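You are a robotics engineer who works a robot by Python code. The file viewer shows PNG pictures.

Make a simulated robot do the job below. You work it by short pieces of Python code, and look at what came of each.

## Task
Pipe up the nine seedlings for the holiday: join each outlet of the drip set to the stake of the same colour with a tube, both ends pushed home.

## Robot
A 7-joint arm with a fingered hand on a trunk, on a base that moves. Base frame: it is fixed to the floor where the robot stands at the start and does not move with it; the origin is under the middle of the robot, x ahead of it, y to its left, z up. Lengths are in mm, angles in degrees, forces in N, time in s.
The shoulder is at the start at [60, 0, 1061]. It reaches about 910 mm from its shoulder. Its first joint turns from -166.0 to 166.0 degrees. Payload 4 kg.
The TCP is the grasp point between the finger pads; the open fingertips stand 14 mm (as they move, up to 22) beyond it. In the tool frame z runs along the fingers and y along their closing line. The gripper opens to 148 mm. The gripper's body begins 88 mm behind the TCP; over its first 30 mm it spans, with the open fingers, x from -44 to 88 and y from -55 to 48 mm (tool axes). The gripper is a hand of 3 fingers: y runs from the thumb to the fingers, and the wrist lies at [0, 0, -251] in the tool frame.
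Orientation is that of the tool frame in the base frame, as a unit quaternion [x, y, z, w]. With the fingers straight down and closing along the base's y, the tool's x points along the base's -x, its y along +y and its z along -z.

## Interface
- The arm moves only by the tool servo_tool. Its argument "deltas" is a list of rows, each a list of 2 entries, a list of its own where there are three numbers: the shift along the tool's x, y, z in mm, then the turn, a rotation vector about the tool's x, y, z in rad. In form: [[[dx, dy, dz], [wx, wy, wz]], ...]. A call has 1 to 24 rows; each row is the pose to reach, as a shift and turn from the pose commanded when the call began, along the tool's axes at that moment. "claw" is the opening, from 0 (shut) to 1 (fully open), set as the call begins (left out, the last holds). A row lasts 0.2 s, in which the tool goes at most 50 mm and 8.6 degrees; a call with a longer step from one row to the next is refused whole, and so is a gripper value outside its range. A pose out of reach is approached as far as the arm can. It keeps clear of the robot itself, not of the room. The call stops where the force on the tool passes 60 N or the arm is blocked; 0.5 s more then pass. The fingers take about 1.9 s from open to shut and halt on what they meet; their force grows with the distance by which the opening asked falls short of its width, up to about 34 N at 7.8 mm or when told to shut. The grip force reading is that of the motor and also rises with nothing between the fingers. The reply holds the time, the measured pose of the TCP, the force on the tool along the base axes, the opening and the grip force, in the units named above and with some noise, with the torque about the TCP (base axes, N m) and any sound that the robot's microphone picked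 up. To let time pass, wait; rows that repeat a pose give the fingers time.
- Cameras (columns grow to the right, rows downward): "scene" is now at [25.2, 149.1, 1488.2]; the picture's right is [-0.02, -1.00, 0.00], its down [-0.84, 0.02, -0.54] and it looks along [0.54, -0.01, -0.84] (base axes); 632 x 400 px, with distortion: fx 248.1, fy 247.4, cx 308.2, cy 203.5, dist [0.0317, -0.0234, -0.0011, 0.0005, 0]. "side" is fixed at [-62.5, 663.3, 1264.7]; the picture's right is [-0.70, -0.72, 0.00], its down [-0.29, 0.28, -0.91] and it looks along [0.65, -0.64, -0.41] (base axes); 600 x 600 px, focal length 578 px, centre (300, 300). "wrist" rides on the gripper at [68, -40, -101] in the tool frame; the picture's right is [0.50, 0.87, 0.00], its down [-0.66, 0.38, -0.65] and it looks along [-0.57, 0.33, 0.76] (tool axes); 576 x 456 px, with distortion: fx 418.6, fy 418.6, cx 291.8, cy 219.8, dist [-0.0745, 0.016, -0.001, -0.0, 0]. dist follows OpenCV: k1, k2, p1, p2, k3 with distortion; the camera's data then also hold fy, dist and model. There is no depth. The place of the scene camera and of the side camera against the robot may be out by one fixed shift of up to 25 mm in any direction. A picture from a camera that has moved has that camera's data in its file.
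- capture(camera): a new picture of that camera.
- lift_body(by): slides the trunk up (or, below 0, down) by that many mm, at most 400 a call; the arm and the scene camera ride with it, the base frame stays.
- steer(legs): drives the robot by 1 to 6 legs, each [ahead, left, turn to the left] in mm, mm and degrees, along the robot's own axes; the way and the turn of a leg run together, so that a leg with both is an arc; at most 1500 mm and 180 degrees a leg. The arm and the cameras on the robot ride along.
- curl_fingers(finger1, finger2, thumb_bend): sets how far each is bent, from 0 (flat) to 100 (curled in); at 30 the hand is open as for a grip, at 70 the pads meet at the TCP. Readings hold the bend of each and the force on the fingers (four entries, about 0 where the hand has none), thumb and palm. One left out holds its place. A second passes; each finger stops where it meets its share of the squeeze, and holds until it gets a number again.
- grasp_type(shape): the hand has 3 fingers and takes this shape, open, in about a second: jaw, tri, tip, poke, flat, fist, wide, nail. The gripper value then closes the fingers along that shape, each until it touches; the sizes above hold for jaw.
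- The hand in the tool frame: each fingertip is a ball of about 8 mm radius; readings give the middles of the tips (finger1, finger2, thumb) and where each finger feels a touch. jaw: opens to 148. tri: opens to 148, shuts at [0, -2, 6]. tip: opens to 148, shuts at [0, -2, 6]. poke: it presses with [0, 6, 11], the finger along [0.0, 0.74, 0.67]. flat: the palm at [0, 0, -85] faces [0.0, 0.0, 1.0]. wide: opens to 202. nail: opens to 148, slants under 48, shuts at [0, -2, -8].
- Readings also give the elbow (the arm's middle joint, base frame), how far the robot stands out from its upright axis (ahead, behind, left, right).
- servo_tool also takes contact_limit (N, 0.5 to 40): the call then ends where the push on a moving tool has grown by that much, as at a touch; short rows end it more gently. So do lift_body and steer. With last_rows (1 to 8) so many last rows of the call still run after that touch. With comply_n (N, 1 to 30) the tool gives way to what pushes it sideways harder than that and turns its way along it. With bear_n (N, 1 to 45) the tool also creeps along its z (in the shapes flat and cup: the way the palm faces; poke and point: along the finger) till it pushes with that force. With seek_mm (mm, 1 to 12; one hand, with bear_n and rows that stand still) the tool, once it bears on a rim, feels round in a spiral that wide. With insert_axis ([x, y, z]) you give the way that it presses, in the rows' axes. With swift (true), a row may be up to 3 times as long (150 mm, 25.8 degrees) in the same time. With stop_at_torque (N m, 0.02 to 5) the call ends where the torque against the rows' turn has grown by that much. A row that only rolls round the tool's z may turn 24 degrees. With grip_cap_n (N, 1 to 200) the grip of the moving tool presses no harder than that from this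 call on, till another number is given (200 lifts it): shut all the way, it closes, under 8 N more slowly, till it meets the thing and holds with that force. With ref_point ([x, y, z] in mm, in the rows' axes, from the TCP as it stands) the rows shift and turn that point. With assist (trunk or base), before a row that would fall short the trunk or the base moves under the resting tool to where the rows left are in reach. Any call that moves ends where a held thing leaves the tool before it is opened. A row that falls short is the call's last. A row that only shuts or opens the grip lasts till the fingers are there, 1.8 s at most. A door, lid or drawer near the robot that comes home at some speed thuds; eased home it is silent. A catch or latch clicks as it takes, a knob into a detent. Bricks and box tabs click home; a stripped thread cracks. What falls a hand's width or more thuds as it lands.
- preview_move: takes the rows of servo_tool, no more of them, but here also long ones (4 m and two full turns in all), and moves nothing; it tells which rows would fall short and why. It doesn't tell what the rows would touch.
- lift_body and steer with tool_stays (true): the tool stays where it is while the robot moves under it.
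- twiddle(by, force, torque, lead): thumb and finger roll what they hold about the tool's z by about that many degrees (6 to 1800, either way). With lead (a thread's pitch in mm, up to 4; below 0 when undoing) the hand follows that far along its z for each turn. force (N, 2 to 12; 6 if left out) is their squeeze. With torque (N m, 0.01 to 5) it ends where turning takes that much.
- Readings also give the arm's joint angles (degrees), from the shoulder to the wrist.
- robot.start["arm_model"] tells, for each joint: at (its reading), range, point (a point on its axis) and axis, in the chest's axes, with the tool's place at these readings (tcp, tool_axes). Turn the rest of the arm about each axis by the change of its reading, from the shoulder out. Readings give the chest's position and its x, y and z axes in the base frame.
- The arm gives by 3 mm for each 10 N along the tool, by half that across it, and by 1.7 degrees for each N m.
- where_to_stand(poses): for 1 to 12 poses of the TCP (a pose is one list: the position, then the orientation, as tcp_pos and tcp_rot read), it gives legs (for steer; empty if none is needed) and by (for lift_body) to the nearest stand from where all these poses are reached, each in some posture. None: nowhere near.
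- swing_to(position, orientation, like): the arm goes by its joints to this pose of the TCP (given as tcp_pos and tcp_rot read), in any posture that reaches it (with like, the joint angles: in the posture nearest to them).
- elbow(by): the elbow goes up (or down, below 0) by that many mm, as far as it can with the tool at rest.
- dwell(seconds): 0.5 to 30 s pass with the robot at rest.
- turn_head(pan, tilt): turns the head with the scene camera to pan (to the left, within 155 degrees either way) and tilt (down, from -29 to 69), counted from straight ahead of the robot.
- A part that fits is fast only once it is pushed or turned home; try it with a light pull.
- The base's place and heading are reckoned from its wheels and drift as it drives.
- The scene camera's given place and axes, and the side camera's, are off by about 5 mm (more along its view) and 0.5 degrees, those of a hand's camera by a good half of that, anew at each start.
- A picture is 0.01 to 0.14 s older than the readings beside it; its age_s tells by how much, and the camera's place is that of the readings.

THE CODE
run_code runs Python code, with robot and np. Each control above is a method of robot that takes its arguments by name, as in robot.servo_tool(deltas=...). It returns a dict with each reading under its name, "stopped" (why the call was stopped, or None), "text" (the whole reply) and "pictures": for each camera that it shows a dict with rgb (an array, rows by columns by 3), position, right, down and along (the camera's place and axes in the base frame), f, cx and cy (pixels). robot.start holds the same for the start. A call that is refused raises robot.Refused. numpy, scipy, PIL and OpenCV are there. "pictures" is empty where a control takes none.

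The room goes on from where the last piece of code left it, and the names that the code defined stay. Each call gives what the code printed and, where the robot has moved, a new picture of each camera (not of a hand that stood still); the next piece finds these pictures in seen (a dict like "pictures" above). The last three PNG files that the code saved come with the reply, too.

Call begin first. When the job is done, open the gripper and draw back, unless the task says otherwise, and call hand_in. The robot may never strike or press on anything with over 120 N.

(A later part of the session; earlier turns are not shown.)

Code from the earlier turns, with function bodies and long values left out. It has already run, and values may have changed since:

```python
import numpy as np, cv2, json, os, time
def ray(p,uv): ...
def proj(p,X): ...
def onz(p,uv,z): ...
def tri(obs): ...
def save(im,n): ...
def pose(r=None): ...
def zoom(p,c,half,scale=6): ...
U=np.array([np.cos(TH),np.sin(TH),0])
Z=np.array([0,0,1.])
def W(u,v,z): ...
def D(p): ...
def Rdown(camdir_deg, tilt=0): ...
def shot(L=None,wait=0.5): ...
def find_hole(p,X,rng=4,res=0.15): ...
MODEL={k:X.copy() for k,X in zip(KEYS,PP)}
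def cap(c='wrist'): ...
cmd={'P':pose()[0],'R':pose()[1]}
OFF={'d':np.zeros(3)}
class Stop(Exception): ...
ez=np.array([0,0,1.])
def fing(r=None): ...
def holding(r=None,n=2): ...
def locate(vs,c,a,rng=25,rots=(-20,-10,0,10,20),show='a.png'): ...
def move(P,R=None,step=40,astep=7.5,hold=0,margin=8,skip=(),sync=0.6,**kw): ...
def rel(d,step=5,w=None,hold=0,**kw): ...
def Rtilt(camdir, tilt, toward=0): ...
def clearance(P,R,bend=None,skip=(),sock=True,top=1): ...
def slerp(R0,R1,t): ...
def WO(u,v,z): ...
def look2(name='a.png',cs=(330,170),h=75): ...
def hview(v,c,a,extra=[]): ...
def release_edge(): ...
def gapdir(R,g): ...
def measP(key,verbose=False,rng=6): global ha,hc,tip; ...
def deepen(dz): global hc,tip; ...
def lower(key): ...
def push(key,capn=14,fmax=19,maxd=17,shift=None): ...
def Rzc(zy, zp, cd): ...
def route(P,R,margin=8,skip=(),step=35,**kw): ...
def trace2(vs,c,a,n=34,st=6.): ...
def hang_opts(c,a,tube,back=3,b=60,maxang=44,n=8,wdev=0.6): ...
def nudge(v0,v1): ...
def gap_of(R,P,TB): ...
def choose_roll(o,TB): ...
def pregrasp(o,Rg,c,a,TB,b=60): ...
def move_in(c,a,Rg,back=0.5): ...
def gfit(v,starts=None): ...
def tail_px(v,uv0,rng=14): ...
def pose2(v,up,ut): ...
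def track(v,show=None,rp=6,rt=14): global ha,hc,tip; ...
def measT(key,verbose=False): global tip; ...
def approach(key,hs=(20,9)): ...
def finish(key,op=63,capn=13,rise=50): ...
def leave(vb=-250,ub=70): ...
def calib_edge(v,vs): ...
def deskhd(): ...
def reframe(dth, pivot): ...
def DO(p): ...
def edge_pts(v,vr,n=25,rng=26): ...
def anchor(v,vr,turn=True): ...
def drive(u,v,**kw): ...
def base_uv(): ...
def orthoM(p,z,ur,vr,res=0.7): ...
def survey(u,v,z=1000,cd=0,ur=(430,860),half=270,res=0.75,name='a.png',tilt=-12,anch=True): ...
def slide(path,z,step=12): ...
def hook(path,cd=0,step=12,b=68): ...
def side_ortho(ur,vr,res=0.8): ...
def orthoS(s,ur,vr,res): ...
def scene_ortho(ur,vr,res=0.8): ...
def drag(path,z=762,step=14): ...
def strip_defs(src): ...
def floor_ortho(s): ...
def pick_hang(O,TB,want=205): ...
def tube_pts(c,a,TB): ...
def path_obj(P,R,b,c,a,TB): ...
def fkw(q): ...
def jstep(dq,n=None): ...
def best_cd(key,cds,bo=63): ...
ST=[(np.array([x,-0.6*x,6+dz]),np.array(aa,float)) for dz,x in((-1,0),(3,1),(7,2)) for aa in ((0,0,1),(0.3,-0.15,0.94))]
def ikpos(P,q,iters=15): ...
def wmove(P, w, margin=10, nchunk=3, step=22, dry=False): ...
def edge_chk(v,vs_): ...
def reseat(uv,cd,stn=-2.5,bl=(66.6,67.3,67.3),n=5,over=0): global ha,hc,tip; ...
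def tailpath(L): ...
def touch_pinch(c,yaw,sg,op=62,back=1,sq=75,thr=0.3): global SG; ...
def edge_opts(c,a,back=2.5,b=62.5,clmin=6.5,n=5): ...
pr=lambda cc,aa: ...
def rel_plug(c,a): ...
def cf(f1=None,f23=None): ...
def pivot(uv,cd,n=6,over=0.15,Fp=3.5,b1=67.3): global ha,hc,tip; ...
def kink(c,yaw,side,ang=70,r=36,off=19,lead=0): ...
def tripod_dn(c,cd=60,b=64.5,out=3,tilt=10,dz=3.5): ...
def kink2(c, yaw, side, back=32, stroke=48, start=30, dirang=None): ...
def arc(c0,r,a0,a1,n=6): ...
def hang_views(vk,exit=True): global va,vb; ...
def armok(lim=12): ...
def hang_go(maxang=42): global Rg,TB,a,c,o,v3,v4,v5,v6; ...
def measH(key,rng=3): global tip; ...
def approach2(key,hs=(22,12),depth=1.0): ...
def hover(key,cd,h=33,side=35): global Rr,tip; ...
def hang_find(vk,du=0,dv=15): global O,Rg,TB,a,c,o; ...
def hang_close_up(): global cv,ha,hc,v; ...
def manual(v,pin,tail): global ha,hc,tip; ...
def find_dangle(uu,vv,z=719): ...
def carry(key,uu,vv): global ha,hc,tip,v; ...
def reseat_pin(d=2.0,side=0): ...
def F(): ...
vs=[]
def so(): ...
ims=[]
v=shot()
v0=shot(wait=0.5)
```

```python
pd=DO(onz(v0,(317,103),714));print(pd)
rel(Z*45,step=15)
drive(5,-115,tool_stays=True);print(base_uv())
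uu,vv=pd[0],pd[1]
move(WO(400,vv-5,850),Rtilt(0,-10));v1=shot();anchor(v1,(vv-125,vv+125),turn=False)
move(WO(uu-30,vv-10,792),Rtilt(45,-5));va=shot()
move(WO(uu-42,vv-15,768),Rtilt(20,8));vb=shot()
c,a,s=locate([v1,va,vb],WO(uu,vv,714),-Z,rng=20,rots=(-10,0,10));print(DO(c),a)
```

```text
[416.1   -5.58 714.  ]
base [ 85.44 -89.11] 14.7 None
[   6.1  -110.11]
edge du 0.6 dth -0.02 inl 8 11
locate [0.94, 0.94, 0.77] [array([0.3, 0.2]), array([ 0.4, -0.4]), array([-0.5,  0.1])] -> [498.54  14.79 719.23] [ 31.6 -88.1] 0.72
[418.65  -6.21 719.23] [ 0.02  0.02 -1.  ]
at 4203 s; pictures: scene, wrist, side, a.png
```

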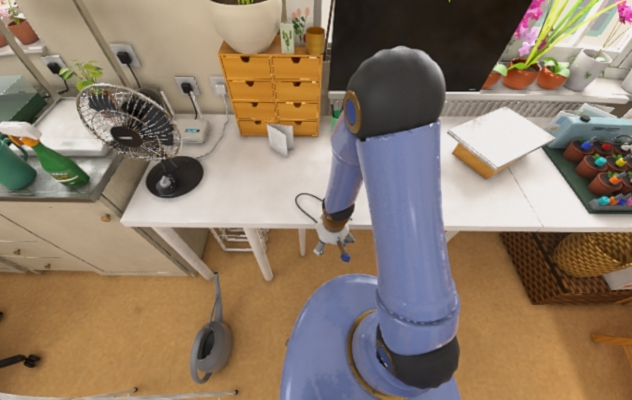

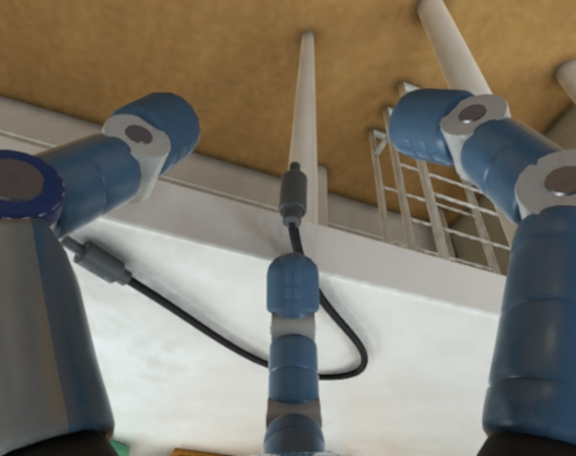

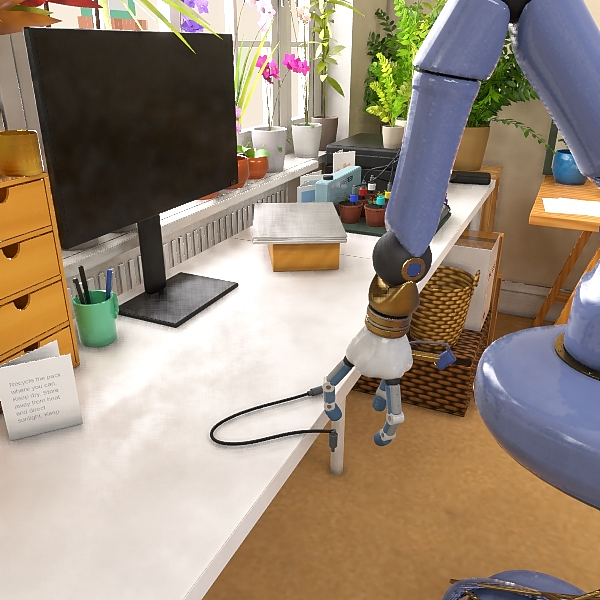

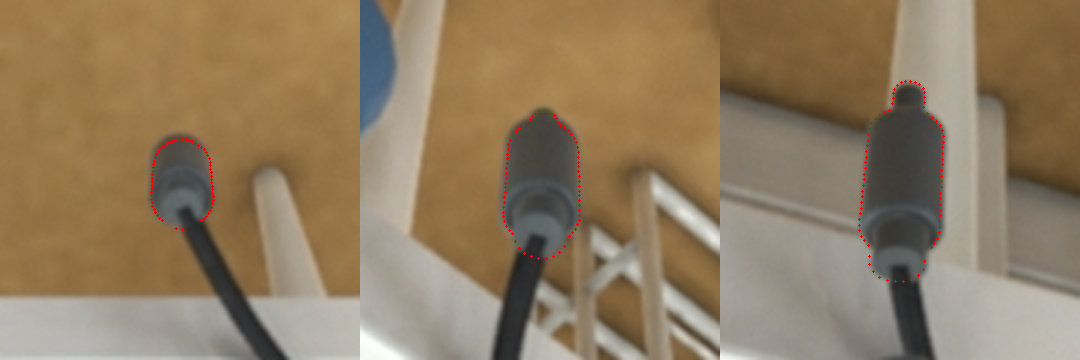

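```python
for cd_ in (60,66,72,80):
    for tl in (0,5,10):
        R=Rtilt(cd_,tl);P=c+Z*2.5-R.apply(6*ez)
        print(cd_,tl,clearance(P,R,[63.5]*3))
rel(Z*30,step=15)
c=c-U*0.5
v=tripod_dn(c,cd=70,b=63.5,out=0.5,tilt=6,dz=2.2)
hc,ha,s=gfit(v,ST);save(hview(v,hc,ha),'b.png')
```

```text
60 0 (9.3, 'desk', 'f1_1')
60 5 (11.2, 'desk', 'f1_2')
60 10 (12.8, 'desk', 'f1_2')
66 0 (7.0, 'desk', 'f2_1')
66 5 (8.8, 'desk', 'f2_2')
66 10 (10.5, 'desk', 'f2_2')
72 0 (4.8, 'desk', 'f2_1')
72 5 (6.7, 'desk', 'f2_2')
72 10 (8.5, 'desk', 'f2_2')
80 0 (2.4, 'desk', 'f2_1')
80 5 (4.2, 'desk', 'f2_2')
80 10 (6.2, 'desk', 'f2_2')
clear (8.2, 'desk', 'f2_2')
None [ 1.42 -0.08  1.01]
  bend [67.0, 68.0, 67.0] tips [[11.0, 6.1, 4.7], [-10.8, 6.3, 6.8], [-0.6, -13.4, 5.9]] touch [[5.6, 2.8, 7.4], [-6.3, 2.4, 6.3], [0.4, -7.2, 6.1]] ff [3.9, 4.8, 0.0, 0.0, 3.9, 0.0] F [1.1, 0.0, -1.1] gf 4.8
hc [ 0.79 -0.83  9.02] ha [0.09 0.01 1.  ] tilt 5 s 0.39 stations [-3.3 -3.2 -3.3] d [12.6 13.4 12.6]
at 4215 s; pictures: scene, wrist, side, a.png, b.png
```

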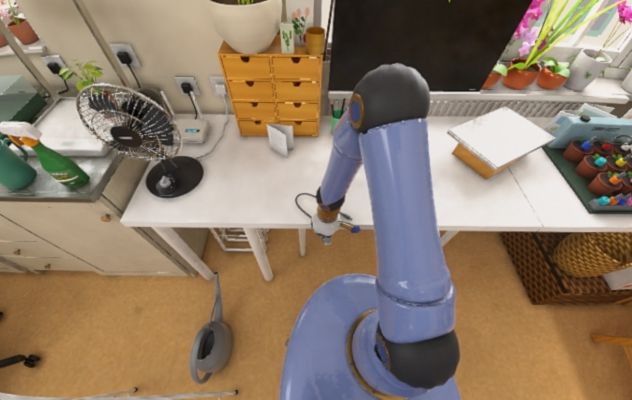

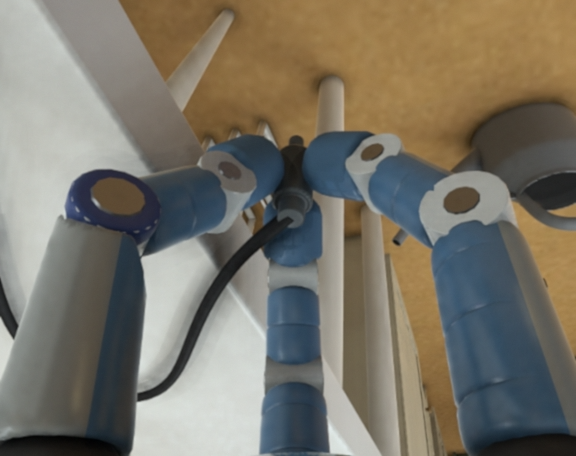

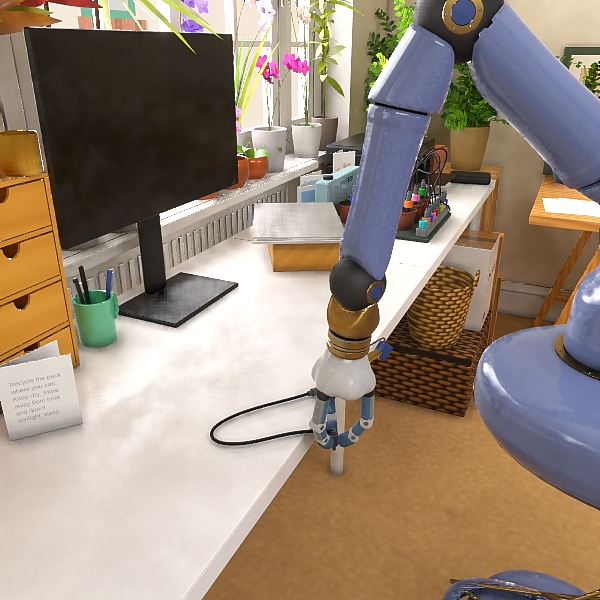

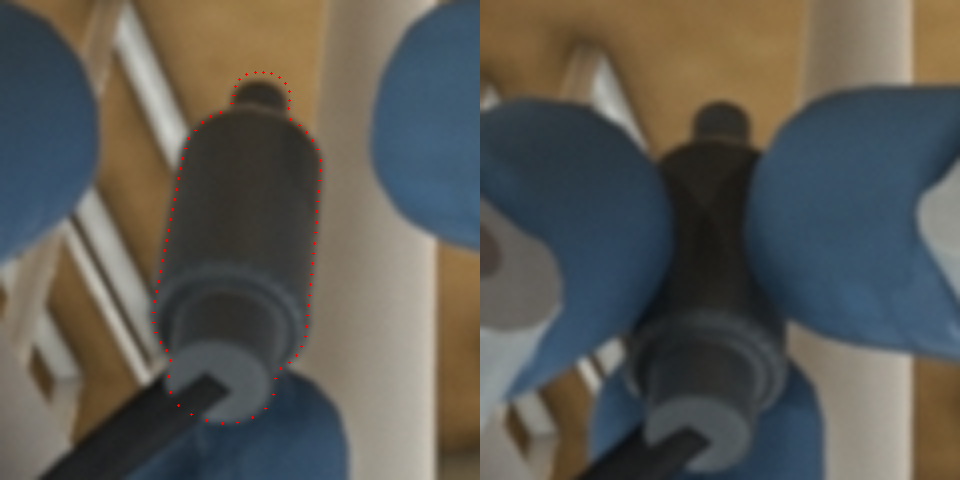

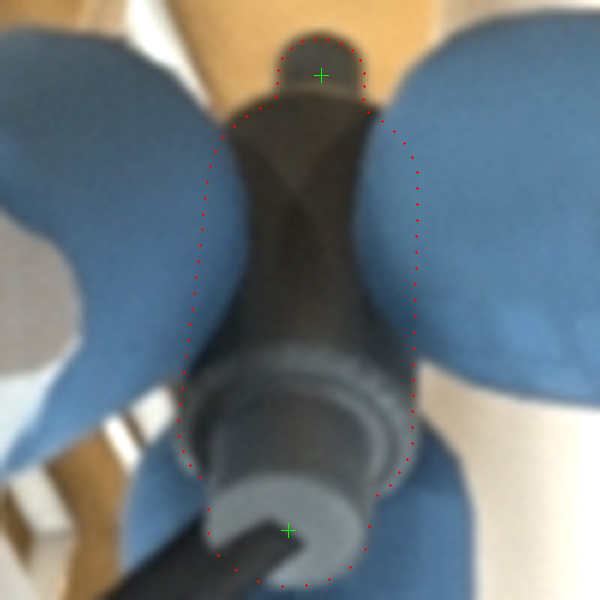

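```python
key='o_cyan'
rel(Z*40-U*5,step=8)
move(WO(412,-10,900),Rdown(30),step=25);move(WO(400,-40,1135),Rdown(0),step=25);fing()
move(WO(360,base_uv()[1]+40,1135),Rdown(-30),step=25)
OFF['d']=OFF['d']-U*12
drive(0,-870);fing();print(base_uv(),DO(pose()[0]))
if not holding(n=3): raise Stop('lost')
move(WO(400,-915,1010),Rdown(-90),step=25)
route(WO(430,-915,930),Rdown(-130),step=25);route(WO(505,-925,895),Rdown(-170),step=15)
v=shot(wait=1);print(D(OFF['d']))
hc,ha,s=gfit(v,[(hc,ha)]);tip=hc+21.5*ha;save(hview(v,hc,ha),'a.png');look2('b.png')
```

```text
bend [68.0, 68.0, 67.0] tips [[11.0, 6.1, 4.7], [-10.0, 5.7, 6.3], [-0.6, -13.4, 5.9]] touch [[6.4, 2.6, 6.1], [-6.0, 2.8, 6.0], [-0.2, -7.0, 6.1]] ff [4.4, 4.9, 0.0, 0.1, 4.3, 0.1] F [-0.3, -0.2, -0.2] gf 4.1
base [  64.24 -825.19] 13.5 None
  bend [68.0, 68.0, 67.0] tips [[11.6, 5.9, 5.6], [-10.0, 5.7, 6.3], [-0.6, -13.4, 5.9]] touch [[5.6, 3.1, 7.3], [-5.8, 2.5, 6.0], [-0.4, -6.9, 5.8]] ff [4.5, 4.8, 0.1, 0.1, 4.2, 0.0] F [-0.5, -0.5, 1.0] gf 4.2
[  -8.33 -848.69] [ 351.41 -804.24 1135.8 ]
[67.89 21.    0.  ]
hc [ 0.61 -1.24  9.46] ha [0.08 0.04 1.  ] tilt 5 s 0.37 stations [-2.5 -3.1 -4.1] d [12.5 12.6 12. ]
at 4238 s; pictures: scene, wrist, side, a.png, b.png
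```

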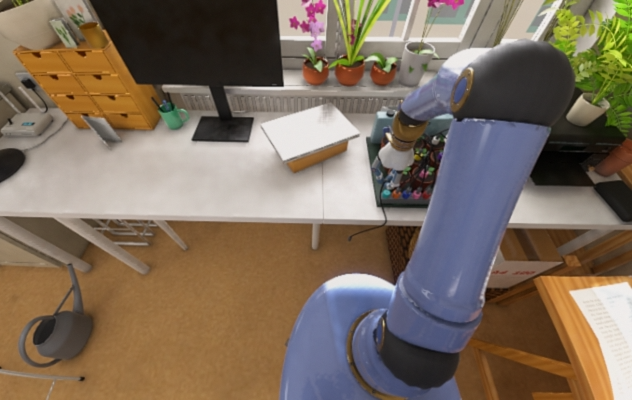

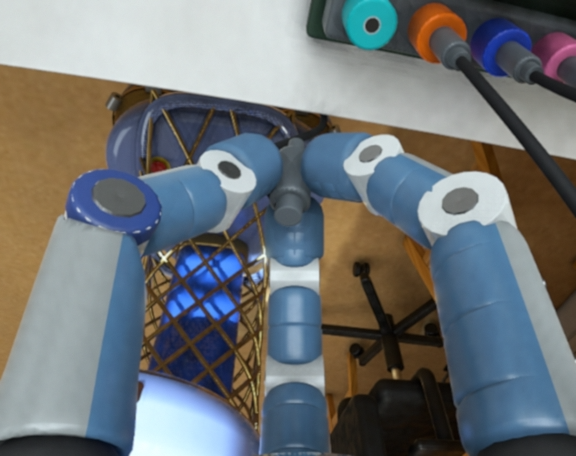

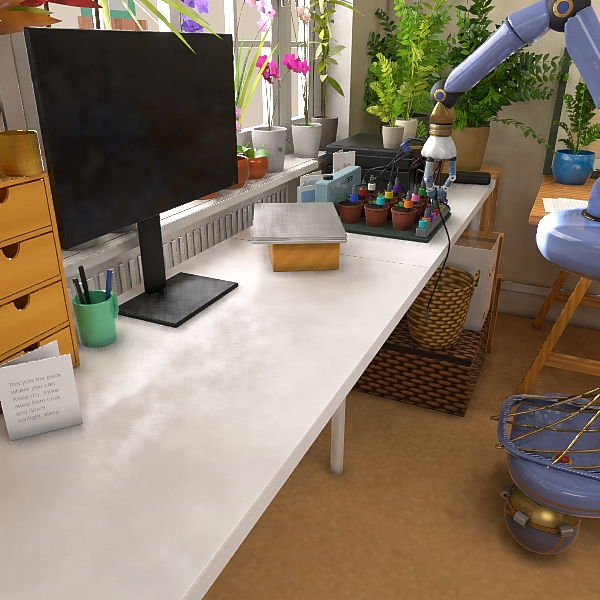

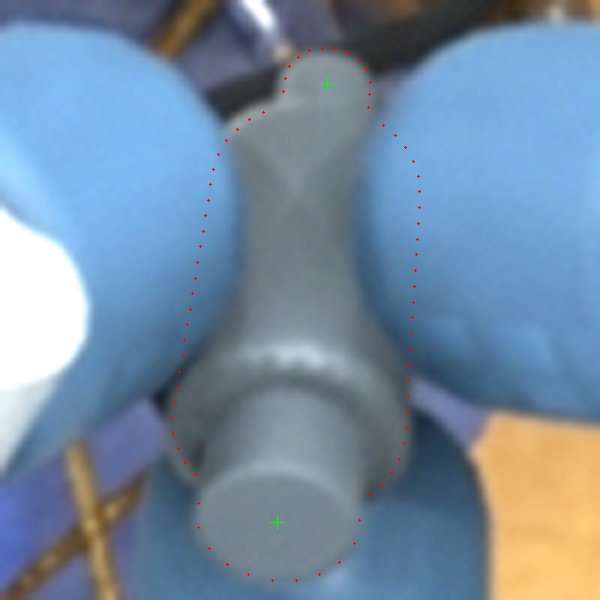

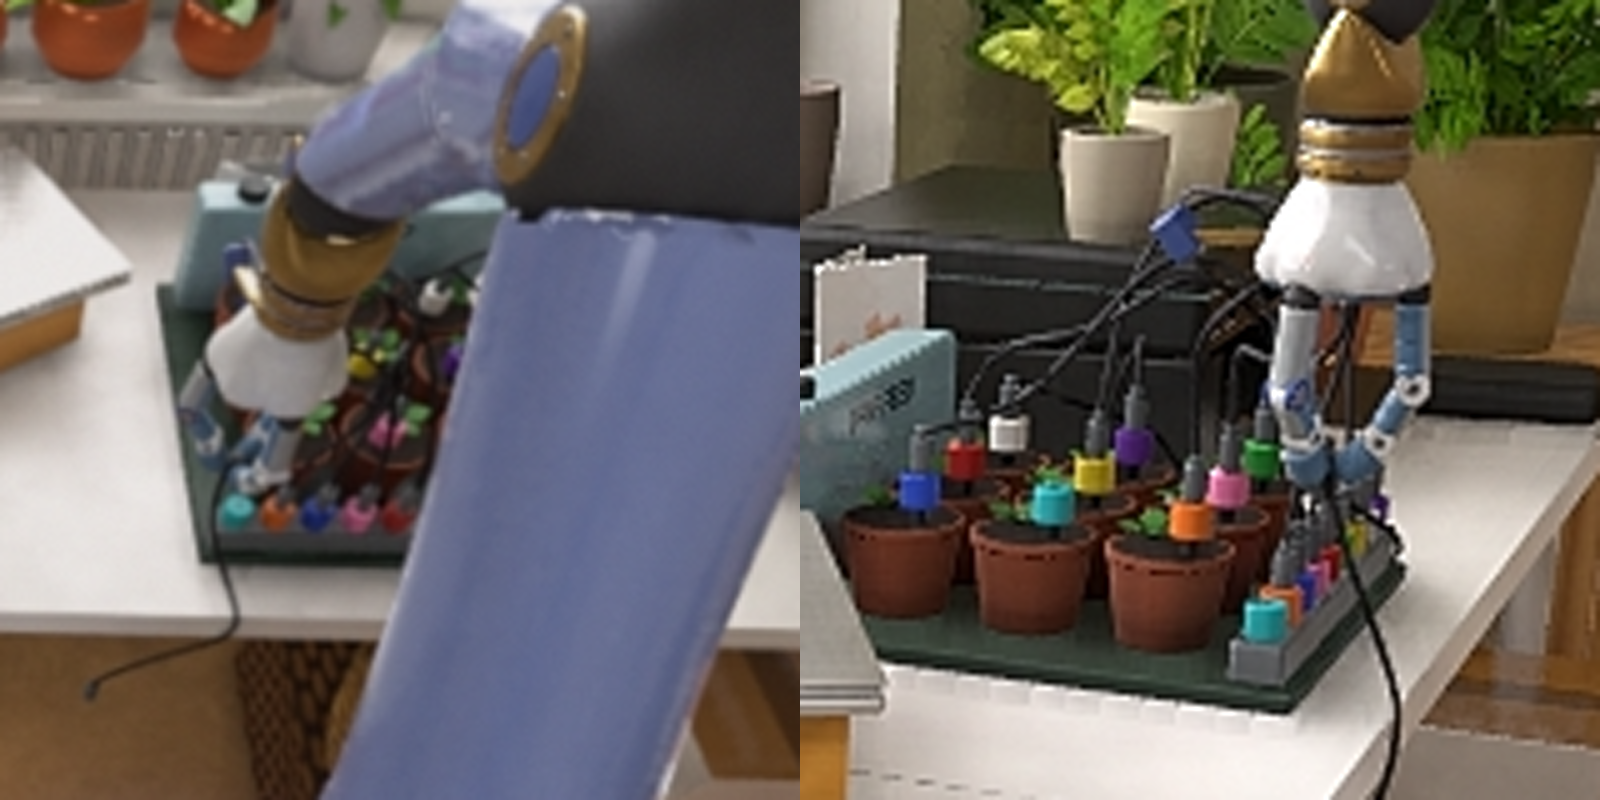

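```python
Xo=onz(v,(372,25),MODEL[key][2]);Xn,s=find_hole(v,Xo,4);print(D(Xn-MODEL[key]),s,D(OFF['d']))
OFF['d']=np.r_[(Xn-MODEL[key])[:2],0];print(DO(pose()[0]))
best_cd(key,range(-186,-150,4))
```

```text
[73.85 17.2   0.  ] 284.9778 [67.89 21.    0.  ]
[ 501.59 -919.62  893.7 ]
-186 [(-0.7, 'o_orange', 'f0_1'), (12.5, 'pots', 'f0_2')] (-2.1, 'o_orange', 'f0_2') [ 12.   9.  47. 105.] 0.0
-182 [(0.8, 'o_orange', 'f0_1'), (11.1, 'pots', 'f0_2')] (-0.1, 'o_orange', 'f0_2') [ 12.   8.  47. 102.] 0.0
-178 [(2.5, 'o_orange', 'f0_1'), (9.8, 'pots', 'f0_2')] (2.0, 'o_orange', 'f0_2') [13.  7. 48. 99.] 0.0
-174 [(4.2, 'o_orange', 'f0_1'), (8.6, 'pots', 'f0_2')] (4.0, 'o_orange', 'f0_2') [13.  6. 48. 96.] 0.0
-170 [(6.0, 'o_orange', 'f0_1'), (7.4, 'pots', 'f0_2')] (3.4, 'pots', 'f0_2') [13.  5. 48. 93.] 0.0
-166 [(6.4, 'pots', 'f0_2'), (7.6, 's_orange', 'f0_0')] (2.0, 'pots', 'f0_2') [14.  4. 48. 90.] 0.0
-162 [(5.4, 'pots', 'f0_2'), (6.3, 's_orange', 'f0_0')] (0.7, 'pots', 'f0_2') [14.  3. 49. 86.] 0.0
-158 [(4.5, 'pots', 'f0_2'), (5.5, 's_orange', 'f0_0')] (-0.5, 'pots', 'f0_2') [14.  2. 49. 83.] 0.0
-154 [(3.7, 'pots', 'f0_2'), (5.3, 's_orange', 'f0_0')] (-1.6, 'pots', 'f0_2') [15.  1. 49. 80.] 0.0
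at 4238 s; pictures: none, as the robot has not moved
```

```python
hover(key,-171,side=20)
d=approach(key)
```

```text
[-0.1, 0.2, -0.2]
track 0.88 0.71 hc [ 0.41 -1.02  9.81] ha [0.07 0.06 1.  ] d [12.6 12.4 12.2] st [-2.8 -3.2 -4.7]
  pin-hole [-2.03 -1.71 31.33] tilt [-1.  -0.7] n 1 True F [-0.19, 0.21, -0.18]
clear at home (7.2, 'pots', 'f0_2')
track 0.52 0.69 hc [ 0.35 -1.08  9.41] ha [0.04 0.07 1.  ] d [12.6 12.4 12.1] st [-2.6 -2.5 -4.4]
  pin-hole [-0.23  0.9  21.11] tilt [-1.6  0.2] n 1 True F [-0.05, -0.07, 0.09]
track 0.45 0.72 hc [ 0.44 -0.99  9.8 ] ha [0.07 0.06 1.  ] d [12.6 12.4 12.2] st [-2.8 -3.2 -4.7]
  pin-hole [-0.26 -0.8   7.61] tilt [ 2.  -0.3] n 1 True F [-0.24, 0.16, -0.03]
depth -3.4 None [-0.14, -0.08, 2.2]
  bend [69.0, 68.0, 68.0] tips [[9.0, 4.9, 5.5], [-9.4, 6.6, 6.8], [-0.6, -13.4, 5.9]] touch [[4.3, 1.9, 6.5], [-5.9, 2.7, 5.8], [-1.0, -7.2, 6.1]] ff [6.3, 5.8, 0.0, 0.1, 5.9, 0.0] F [-1.4, 0.2, 2.2] gf 6.2
at 4249 s; pictures: scene, wrist, side, a.png
```

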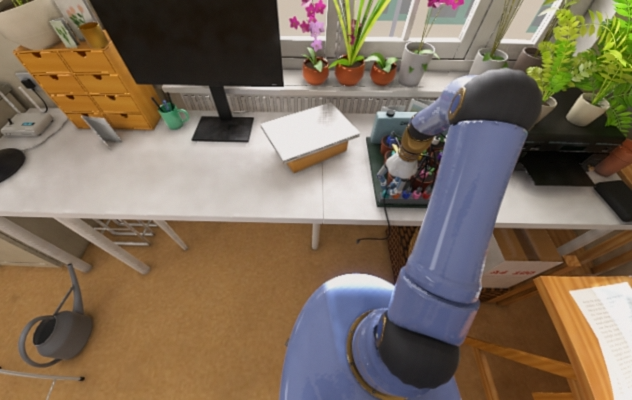

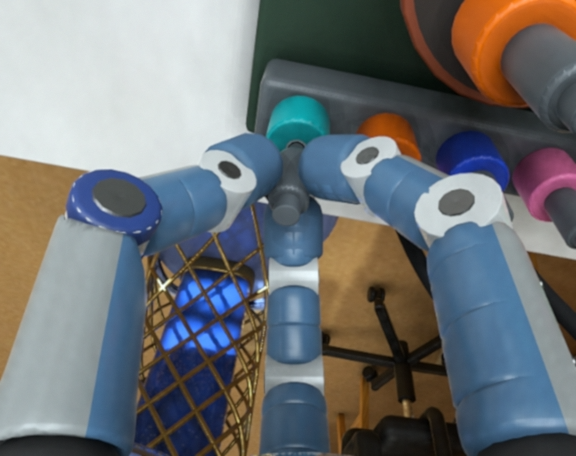

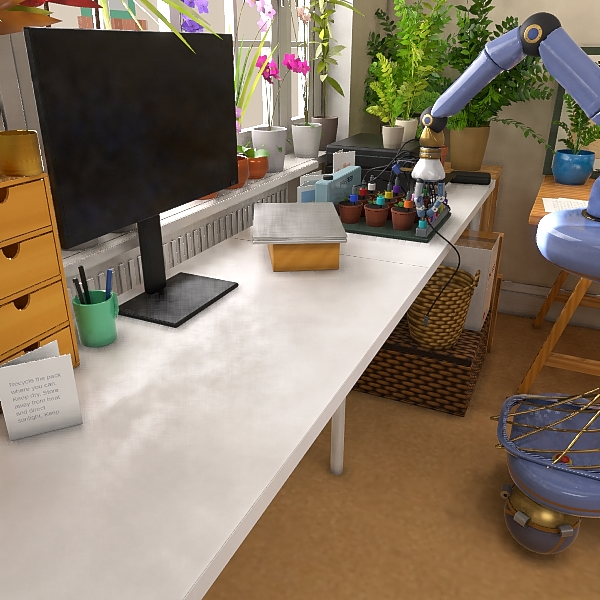

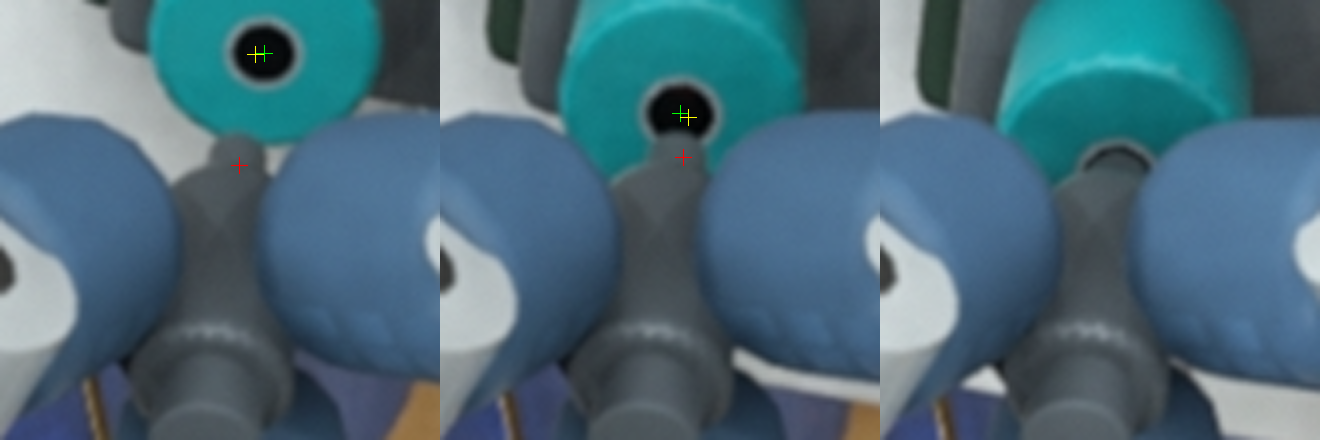

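```python
finish(key,op=64,rise=42)
```

```text
2.0 dz 0.9 F [-0.5 -0.3  3.8] [11.9, 11.7] 12.1 [69.0, 69.0, 67.0]  
3.5 dz 4.4 F [-0.4  0.2  5.8] [12.1, 12.1] 12.5 [69.0, 69.0, 67.0]  
5.0 dz 3.4 F [-0.4 -0.4  6.9] [13.1, 12.6] 12.4 [69.0, 69.0, 67.0]  
6.5 dz 3.7 F [ 0.8 -0.2  7.4] [13.6, 12.0] 12.9 [69.0, 69.0, 67.0]  
8.0 dz 5.5 F [ 0.2 -0.6  9.2] [13.7, 12.5] 13.3 [69.0, 69.0, 67.0]  
9.5 dz 6.1 F [ 0.3 -0.4 11.2] [13.9, 13.2] 13.7 [69.0, 69.0, 67.0]  
11.0 dz 7.8 F [0.7 0.5 8.4] [13.2, 12.8] 14.2 [69.0, 69.0, 67.0]  
  >> ['heard: snap']
12.5 dz 9.8 F [0.3 0.  8.9] [13.5, 13.0] 14.2 [69.0, 69.0, 67.0] SNAP 
14.0 dz 10.1 F [ 0.  -0.1 13. ] [13.9, 13.8] 14.5 [69.0, 69.0, 67.0] SNAP 
15.5 dz 10.5 F [ 0.1  0.1 15. ] [14.0, 14.6] 14.9 [69.0, 69.0, 67.0] SNAP 
F [0.84, -0.9, 2.43]
rise None
at 4264 s; pictures: scene, wrist, side, a.png
```

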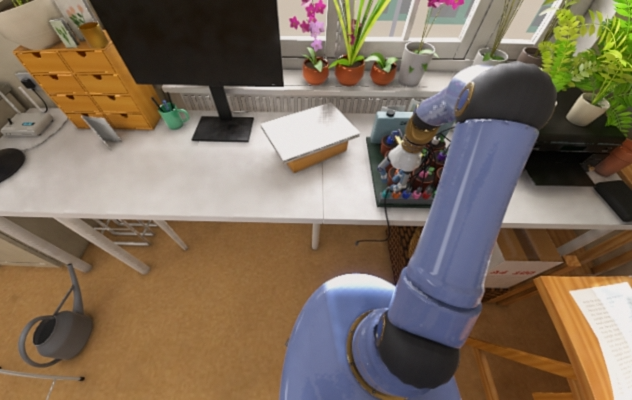

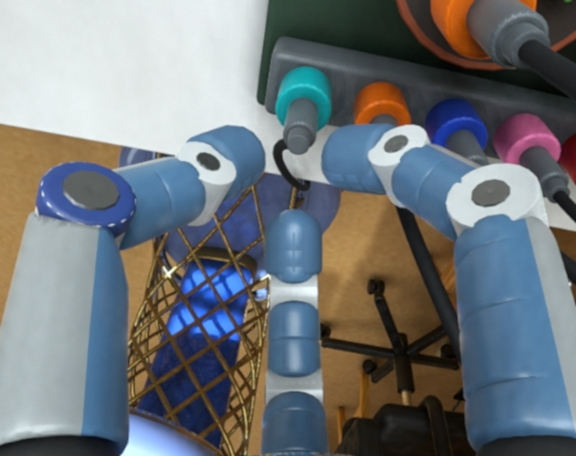

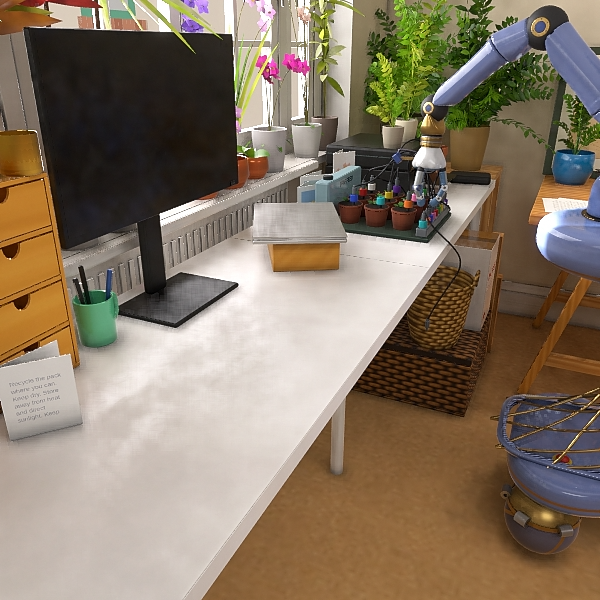

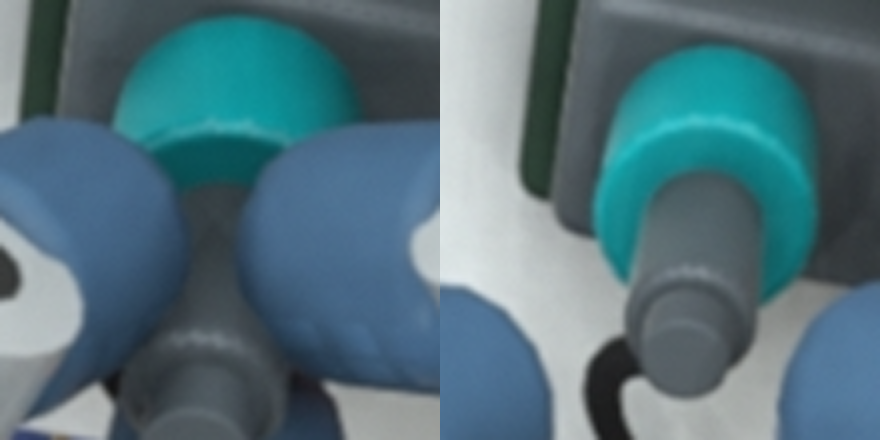

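```python
r=rel(W(-10,45,8),step=8,contact_limit=4);print(r['stopped'],F())
vk=-953
hang_views(vk);print(base_uv())
```

```text
None [-0.1 -0.2  0.4]
base [  41.06 -662.85] 15.0 None
[ -32.67 -680.39]
at 4284 s; pictures: scene, wrist, side, b.png
```

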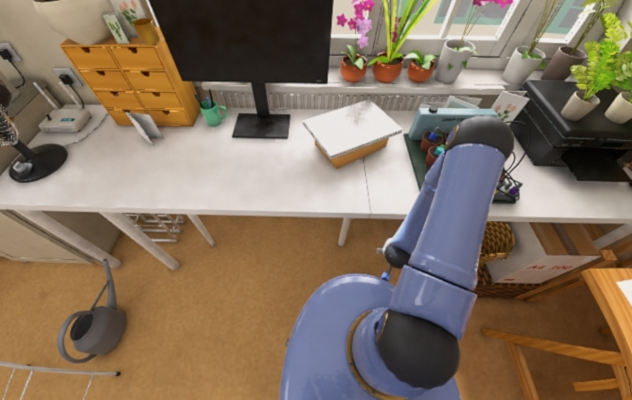

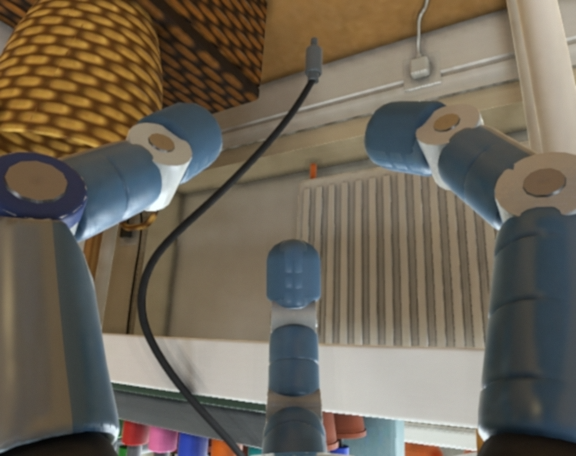

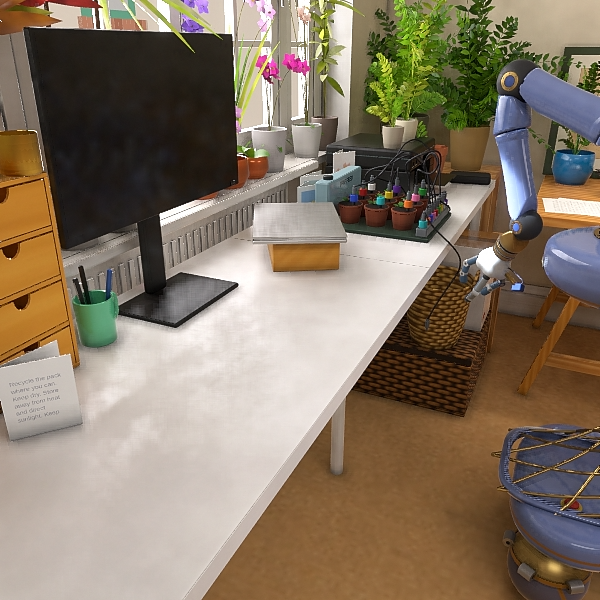

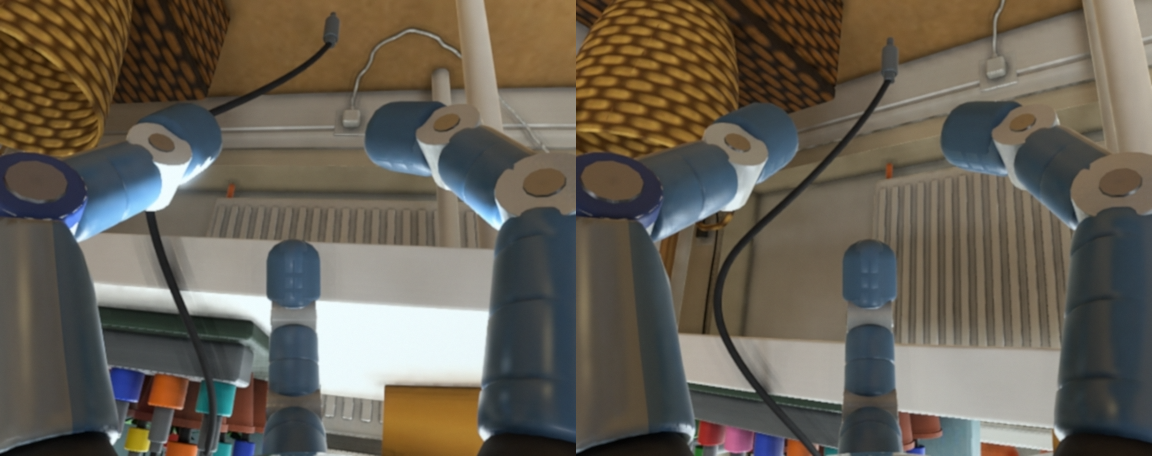

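```python
X_,e_=tri([(va,np.array([332,28.])),(vb,np.array([314,60.]))]);print(DO(X_),e_)
dd=DO(X_)
hang_find(vk,du=dd[0]-502,dv=dd[1]-vk)
```

```text
[ 479.95 -896.96  495.75] [array([0.3, 0.5]), array([-0.5, -0.4])]
locate [0.81, 0.7] [array([-0.1, -0.1]), array([0.1, 0.1])] -> [ 555.39 -880.75  496.04] [-23.  -85.7] 0.62
[ 481.54 -897.96  496.04]
[[480.0, -897.0, 513.0], [462.0, -895.0, 537.0], [444.0, -891.0, 560.0], [424.0, -887.0, 583.0], [405.0, -883.0, 606.0], [386.0, -878.0, 628.0], [367.0, -874.0, 651.0], [348.0, -870.0, 674.0], [330.0, -866.0, 697.0]]
10.9 (13.9, 210.3, 1.3, 27.0, array([ 33.1, -60.8]))
10.9 (13.9, 219.9, 1.3, 27.0, array([ 33.1, -60.8]))
9.1 (22.1, 214.1, 3.1, 30.0, array([ 33.9, -57.9]))
9.1 (22.1, 210.8, 3.1, 30.0, array([ 33.9, -57.9]))
7.4 (15.1, 209.6, 11.4, 33.0, array([ 44. , -55.5]))
7.4 (15.1, 206.7, 12.4, 33.0, array([ 44. , -55.5]))
pick 10.9 (13.9, 210.3, 1.3, 27.0, array([ 33.1, -60.8])) gap 205 [42. 89.  3. 76. 77. 26. 20.] 0.0 (14.3, 'desk', 'cuff') ((22, 'desk'), 105) [-0.03  0.45  0.89]
[24.6, 61.8, 4.4, 139.0, 12.6, -53.4, -63.8]
at 4284 s; pictures: a.png
```

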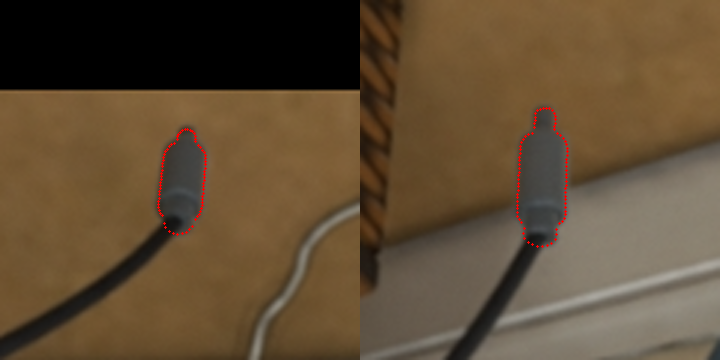

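```python
ca=np.array([(329,42),(318,55),(300,69),(270,87),(240,101),(215,113),(180,137),(157,172),(152,215),(158,250),(175,290),(195,335),(208,380),(210,420),(208,455)],float)
cb_=np.array([(312,83),(300,102),(280,128),(255,157),(220,193),(185,227),(160,255),(145,285),(143,310),(152,342),(175,378),(205,415),(235,448)],float)
def dens_(c_,n=400):
    t=np.r_[0,np.cumsum(np.linalg.norm(np.diff(c_,axis=0),axis=1))];tt=np.linspace(0,t[-1],n);return np.c_[np.interp(tt,t,c_[:,0]),np.interp(tt,t,c_[:,1])]
A_=dens_(ca);pts=[]
for pb in cb_:
    d=ray(vb,pb);d=d/np.linalg.norm(d);ts=np.arange(110,330,1.0);X=vb['position']+ts[:,None]*d;uv=proj(va,X)
    e=np.linalg.norm(uv[:,None]-A_[None],axis=2).min(1);i=e.argmin();pts.append(X[i]);print(DO(X[i]).round(),round(e[i],1))
pts=np.array(pts)
sd=cap('side');sd2=dict(sd);print(proj(sd,pts).round().tolist())
im=zoom(sd,(440,270),80,5);save(im,'a.png')
```

```text
[ 486. -901.  512.] 1.9
[ 477. -905.  532.] 0.9
[ 444. -899.  572.] 0.3
[ 450. -922.  584.] 0.2
[ 437. -936.  612.] 0.2
[ 432. -958.  633.] 0.0
[ 422. -966.  652.] 2.4
[ 404. -955.  673.] 0.2
[ 416. -968.  686.] 0.3
[ 428. -971.  703.] 0.5
[ 445. -966.  724.] 0.4
[ 465. -957.  746.] 0.3
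[ 491. -952.  768.] 0.0
[[436.0, 319.0], [440.0, 313.0], [452.0, 304.0], [453.0, 297.0], [460.0, 288.0], [464.0, 279.0], [469.0, 272.0], [475.0, 268.0], [473.0, 262.0], [470.0, 255.0], [464.0, 248.0], [457.0, 240.0], [449.0, 232.0]]
at 4284 s; pictures: a.png
```

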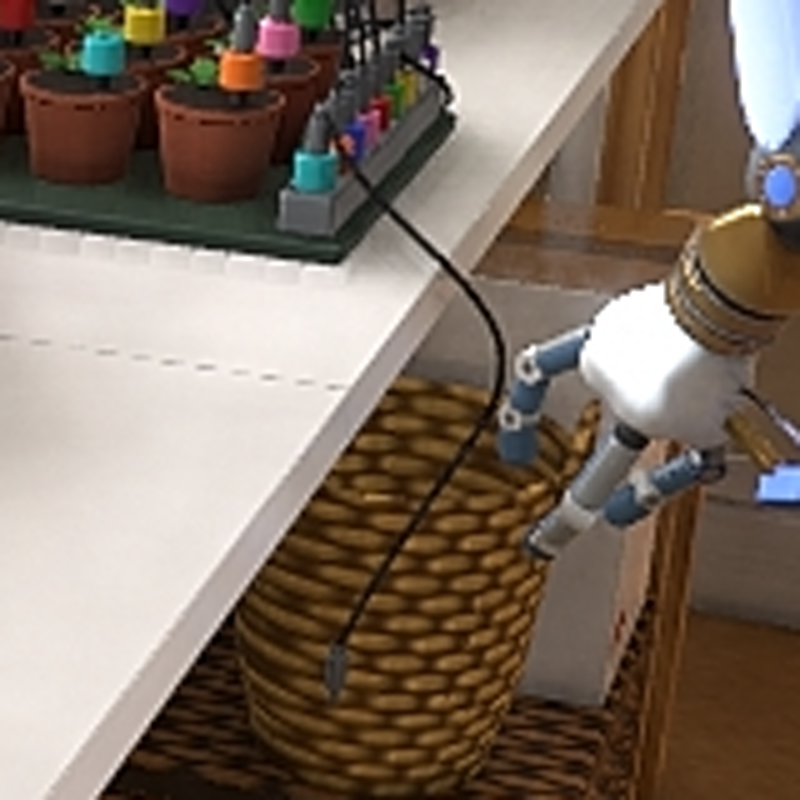

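```python
man=np.array([(480.5,-897.5,513.5),(473,-903,534),(463,-911,558),(451,-922,584),(438,-938,611),(428,-955,635),(420,-967,660),(418,-971,684),(428,-971,703),(445,-966,724),(465,-957,746),(491,-952,768)],float)
t_=np.r_[0,np.cumsum(np.linalg.norm(np.diff(man,axis=0),axis=1))];tt=np.arange(0,t_[-1],6.)
TB=np.array([WO(*[np.interp(x,t_,man[:,k]) for k in range(3)]) for x in tt])
im=[]
for vv_ in (va,vb):
    o_=vv_['rgb'].copy()
    for q_ in proj(vv_,TB): 
        if np.abs(q_).max()<2000: cv2.circle(o_,(int(q_[0]),int(q_[1])),1,(255,0,0),-1)
    im.append(o_)
save(np.hstack(im),'a.png')
O=hang_opts(c,a,TB,b=60,back=1.5,wdev=1.2,maxang=54,n=40)
for o in O[:40:3]: print(round(o[0],1),o[1:6])
o,Rg=pick_hang(O,TB)
```

```text
18.2 (21.0, 243.5, 7.6, 24.0, array([-20.4, -61.7]))
18.2 (21.0, 253.5, 7.6, 24.0, array([-20.4, -61.7]))
18.2 (14.9, 247.4, 13.6, 24.0, array([-29. , -61.7]))
18.2 (14.9, 253.7, 13.3, 24.0, array([-29. , -61.7]))
17.1 (10.7, 242.4, 4.9, 21.0, array([-20.4, -64.7]))
17.1 (10.7, 253.2, 4.9, 21.0, array([-20.4, -64.7]))
16.7 (10.7, 238.0, 4.5, 21.0, array([-20.4, -64.7]))
15.5 (14.0, 244.6, -1.3, 21.0, array([-12. , -64.8]))
15.5 (14.0, 244.4, -1.3, 21.0, array([-12. , -64.8]))
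15.5 (14.0, 234.4, -1.3, 21.0, array([-12. , -64.8]))
14.6 (31.2, 244.6, 10.7, 27.0, array([-20.3, -58.7]))
14.6 (31.2, 253.7, 8.7, 27.0, array([-20.3, -58.7]))
14.6 (24.6, 248.3, 13.8, 27.0, array([-29.1, -58.7]))
14.6 (24.6, 253.9, 11.9, 27.0, array([-29.1, -58.7]))
pick 18.2 (14.9, 254.9, 13.6, 24.0, array([-29. , -61.7])) gap 205 [ 24.  86.  -1.  92.   4. -26. -65.] 0.0 (14.9, 'desk', 'cuff') ((24, 'desk'), 82) [ 0.38 -0.15  0.91]
at 4284 s; pictures: a.png
```

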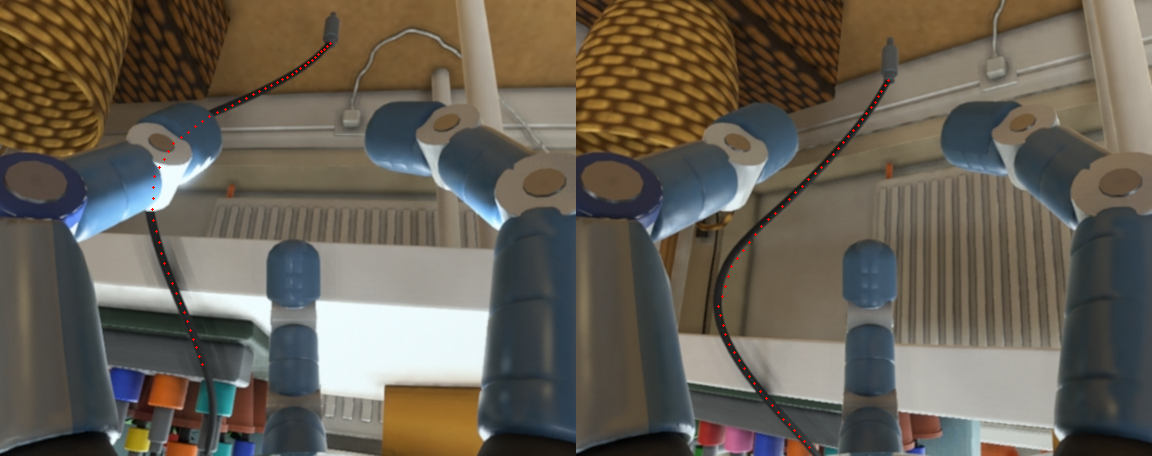

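```python
Pp=pregrasp(o,Rg,c,a,TB)
P1=Pp+W(-65,35,65);R1=slerp(cmd['R'],Rg,0.7);P2=Pp+W(-30,12,22)
po=path_obj(P1,R1,56,c,a,TB);print('po',po)
if po<3: raise Stop('tube in way')
move(P1,R1,step=25,astep=6);v3=shot(wait=1);armok()
po=path_obj(P2,Rg,56,c,a,TB);print('po',po)
if po<3: raise Stop('tube in way')
move(P2,Rg,step=20,astep=6);v4=shot(wait=1.5);armok(40)
c_old=c.copy()
c,a,s=locate([va,vb,v3,v4],c,a,rng=12,show='b.png');print(DO(c),a)
TB=TB+(c-c_old)
o_=v4['rgb'].copy()
for q_ in proj(v4,TB[:25]): 
    if np.abs(q_).max()<2000: cv2.circle(o_,(int(q_[0]),int(q_[1])),1,(255,0,0),-1)
save(o_,'a.png')
```

```text
pregrasp [  0.   0. -42.] 8.1 16.4
po 59.1
[25.4, 69.1, 2.7, 124.7, 7.7, -43.5, -67.1] ((131, 'desk'), 0)
po 17.6
[26.7, 75.8, 1.9, 111.1, 5.0, -35.1, -69.3] ((79, 'desk'), 47)
locate [0.9, 0.73, 0.63, 0.54] [array([-0.1, -0. ]), array([ 0.6, -0.6]), array([-0.3, -0.5]), array([-0.3,  1.4])] -> [ 556.33 -880.81  494.98] [-24.2 -85.6] 0.57
[ 482.48 -898.01  494.98] [ 0.08 -0.01 -1.  ]
at 4289 s; pictures: scene, wrist, side, b.png, a.png
```

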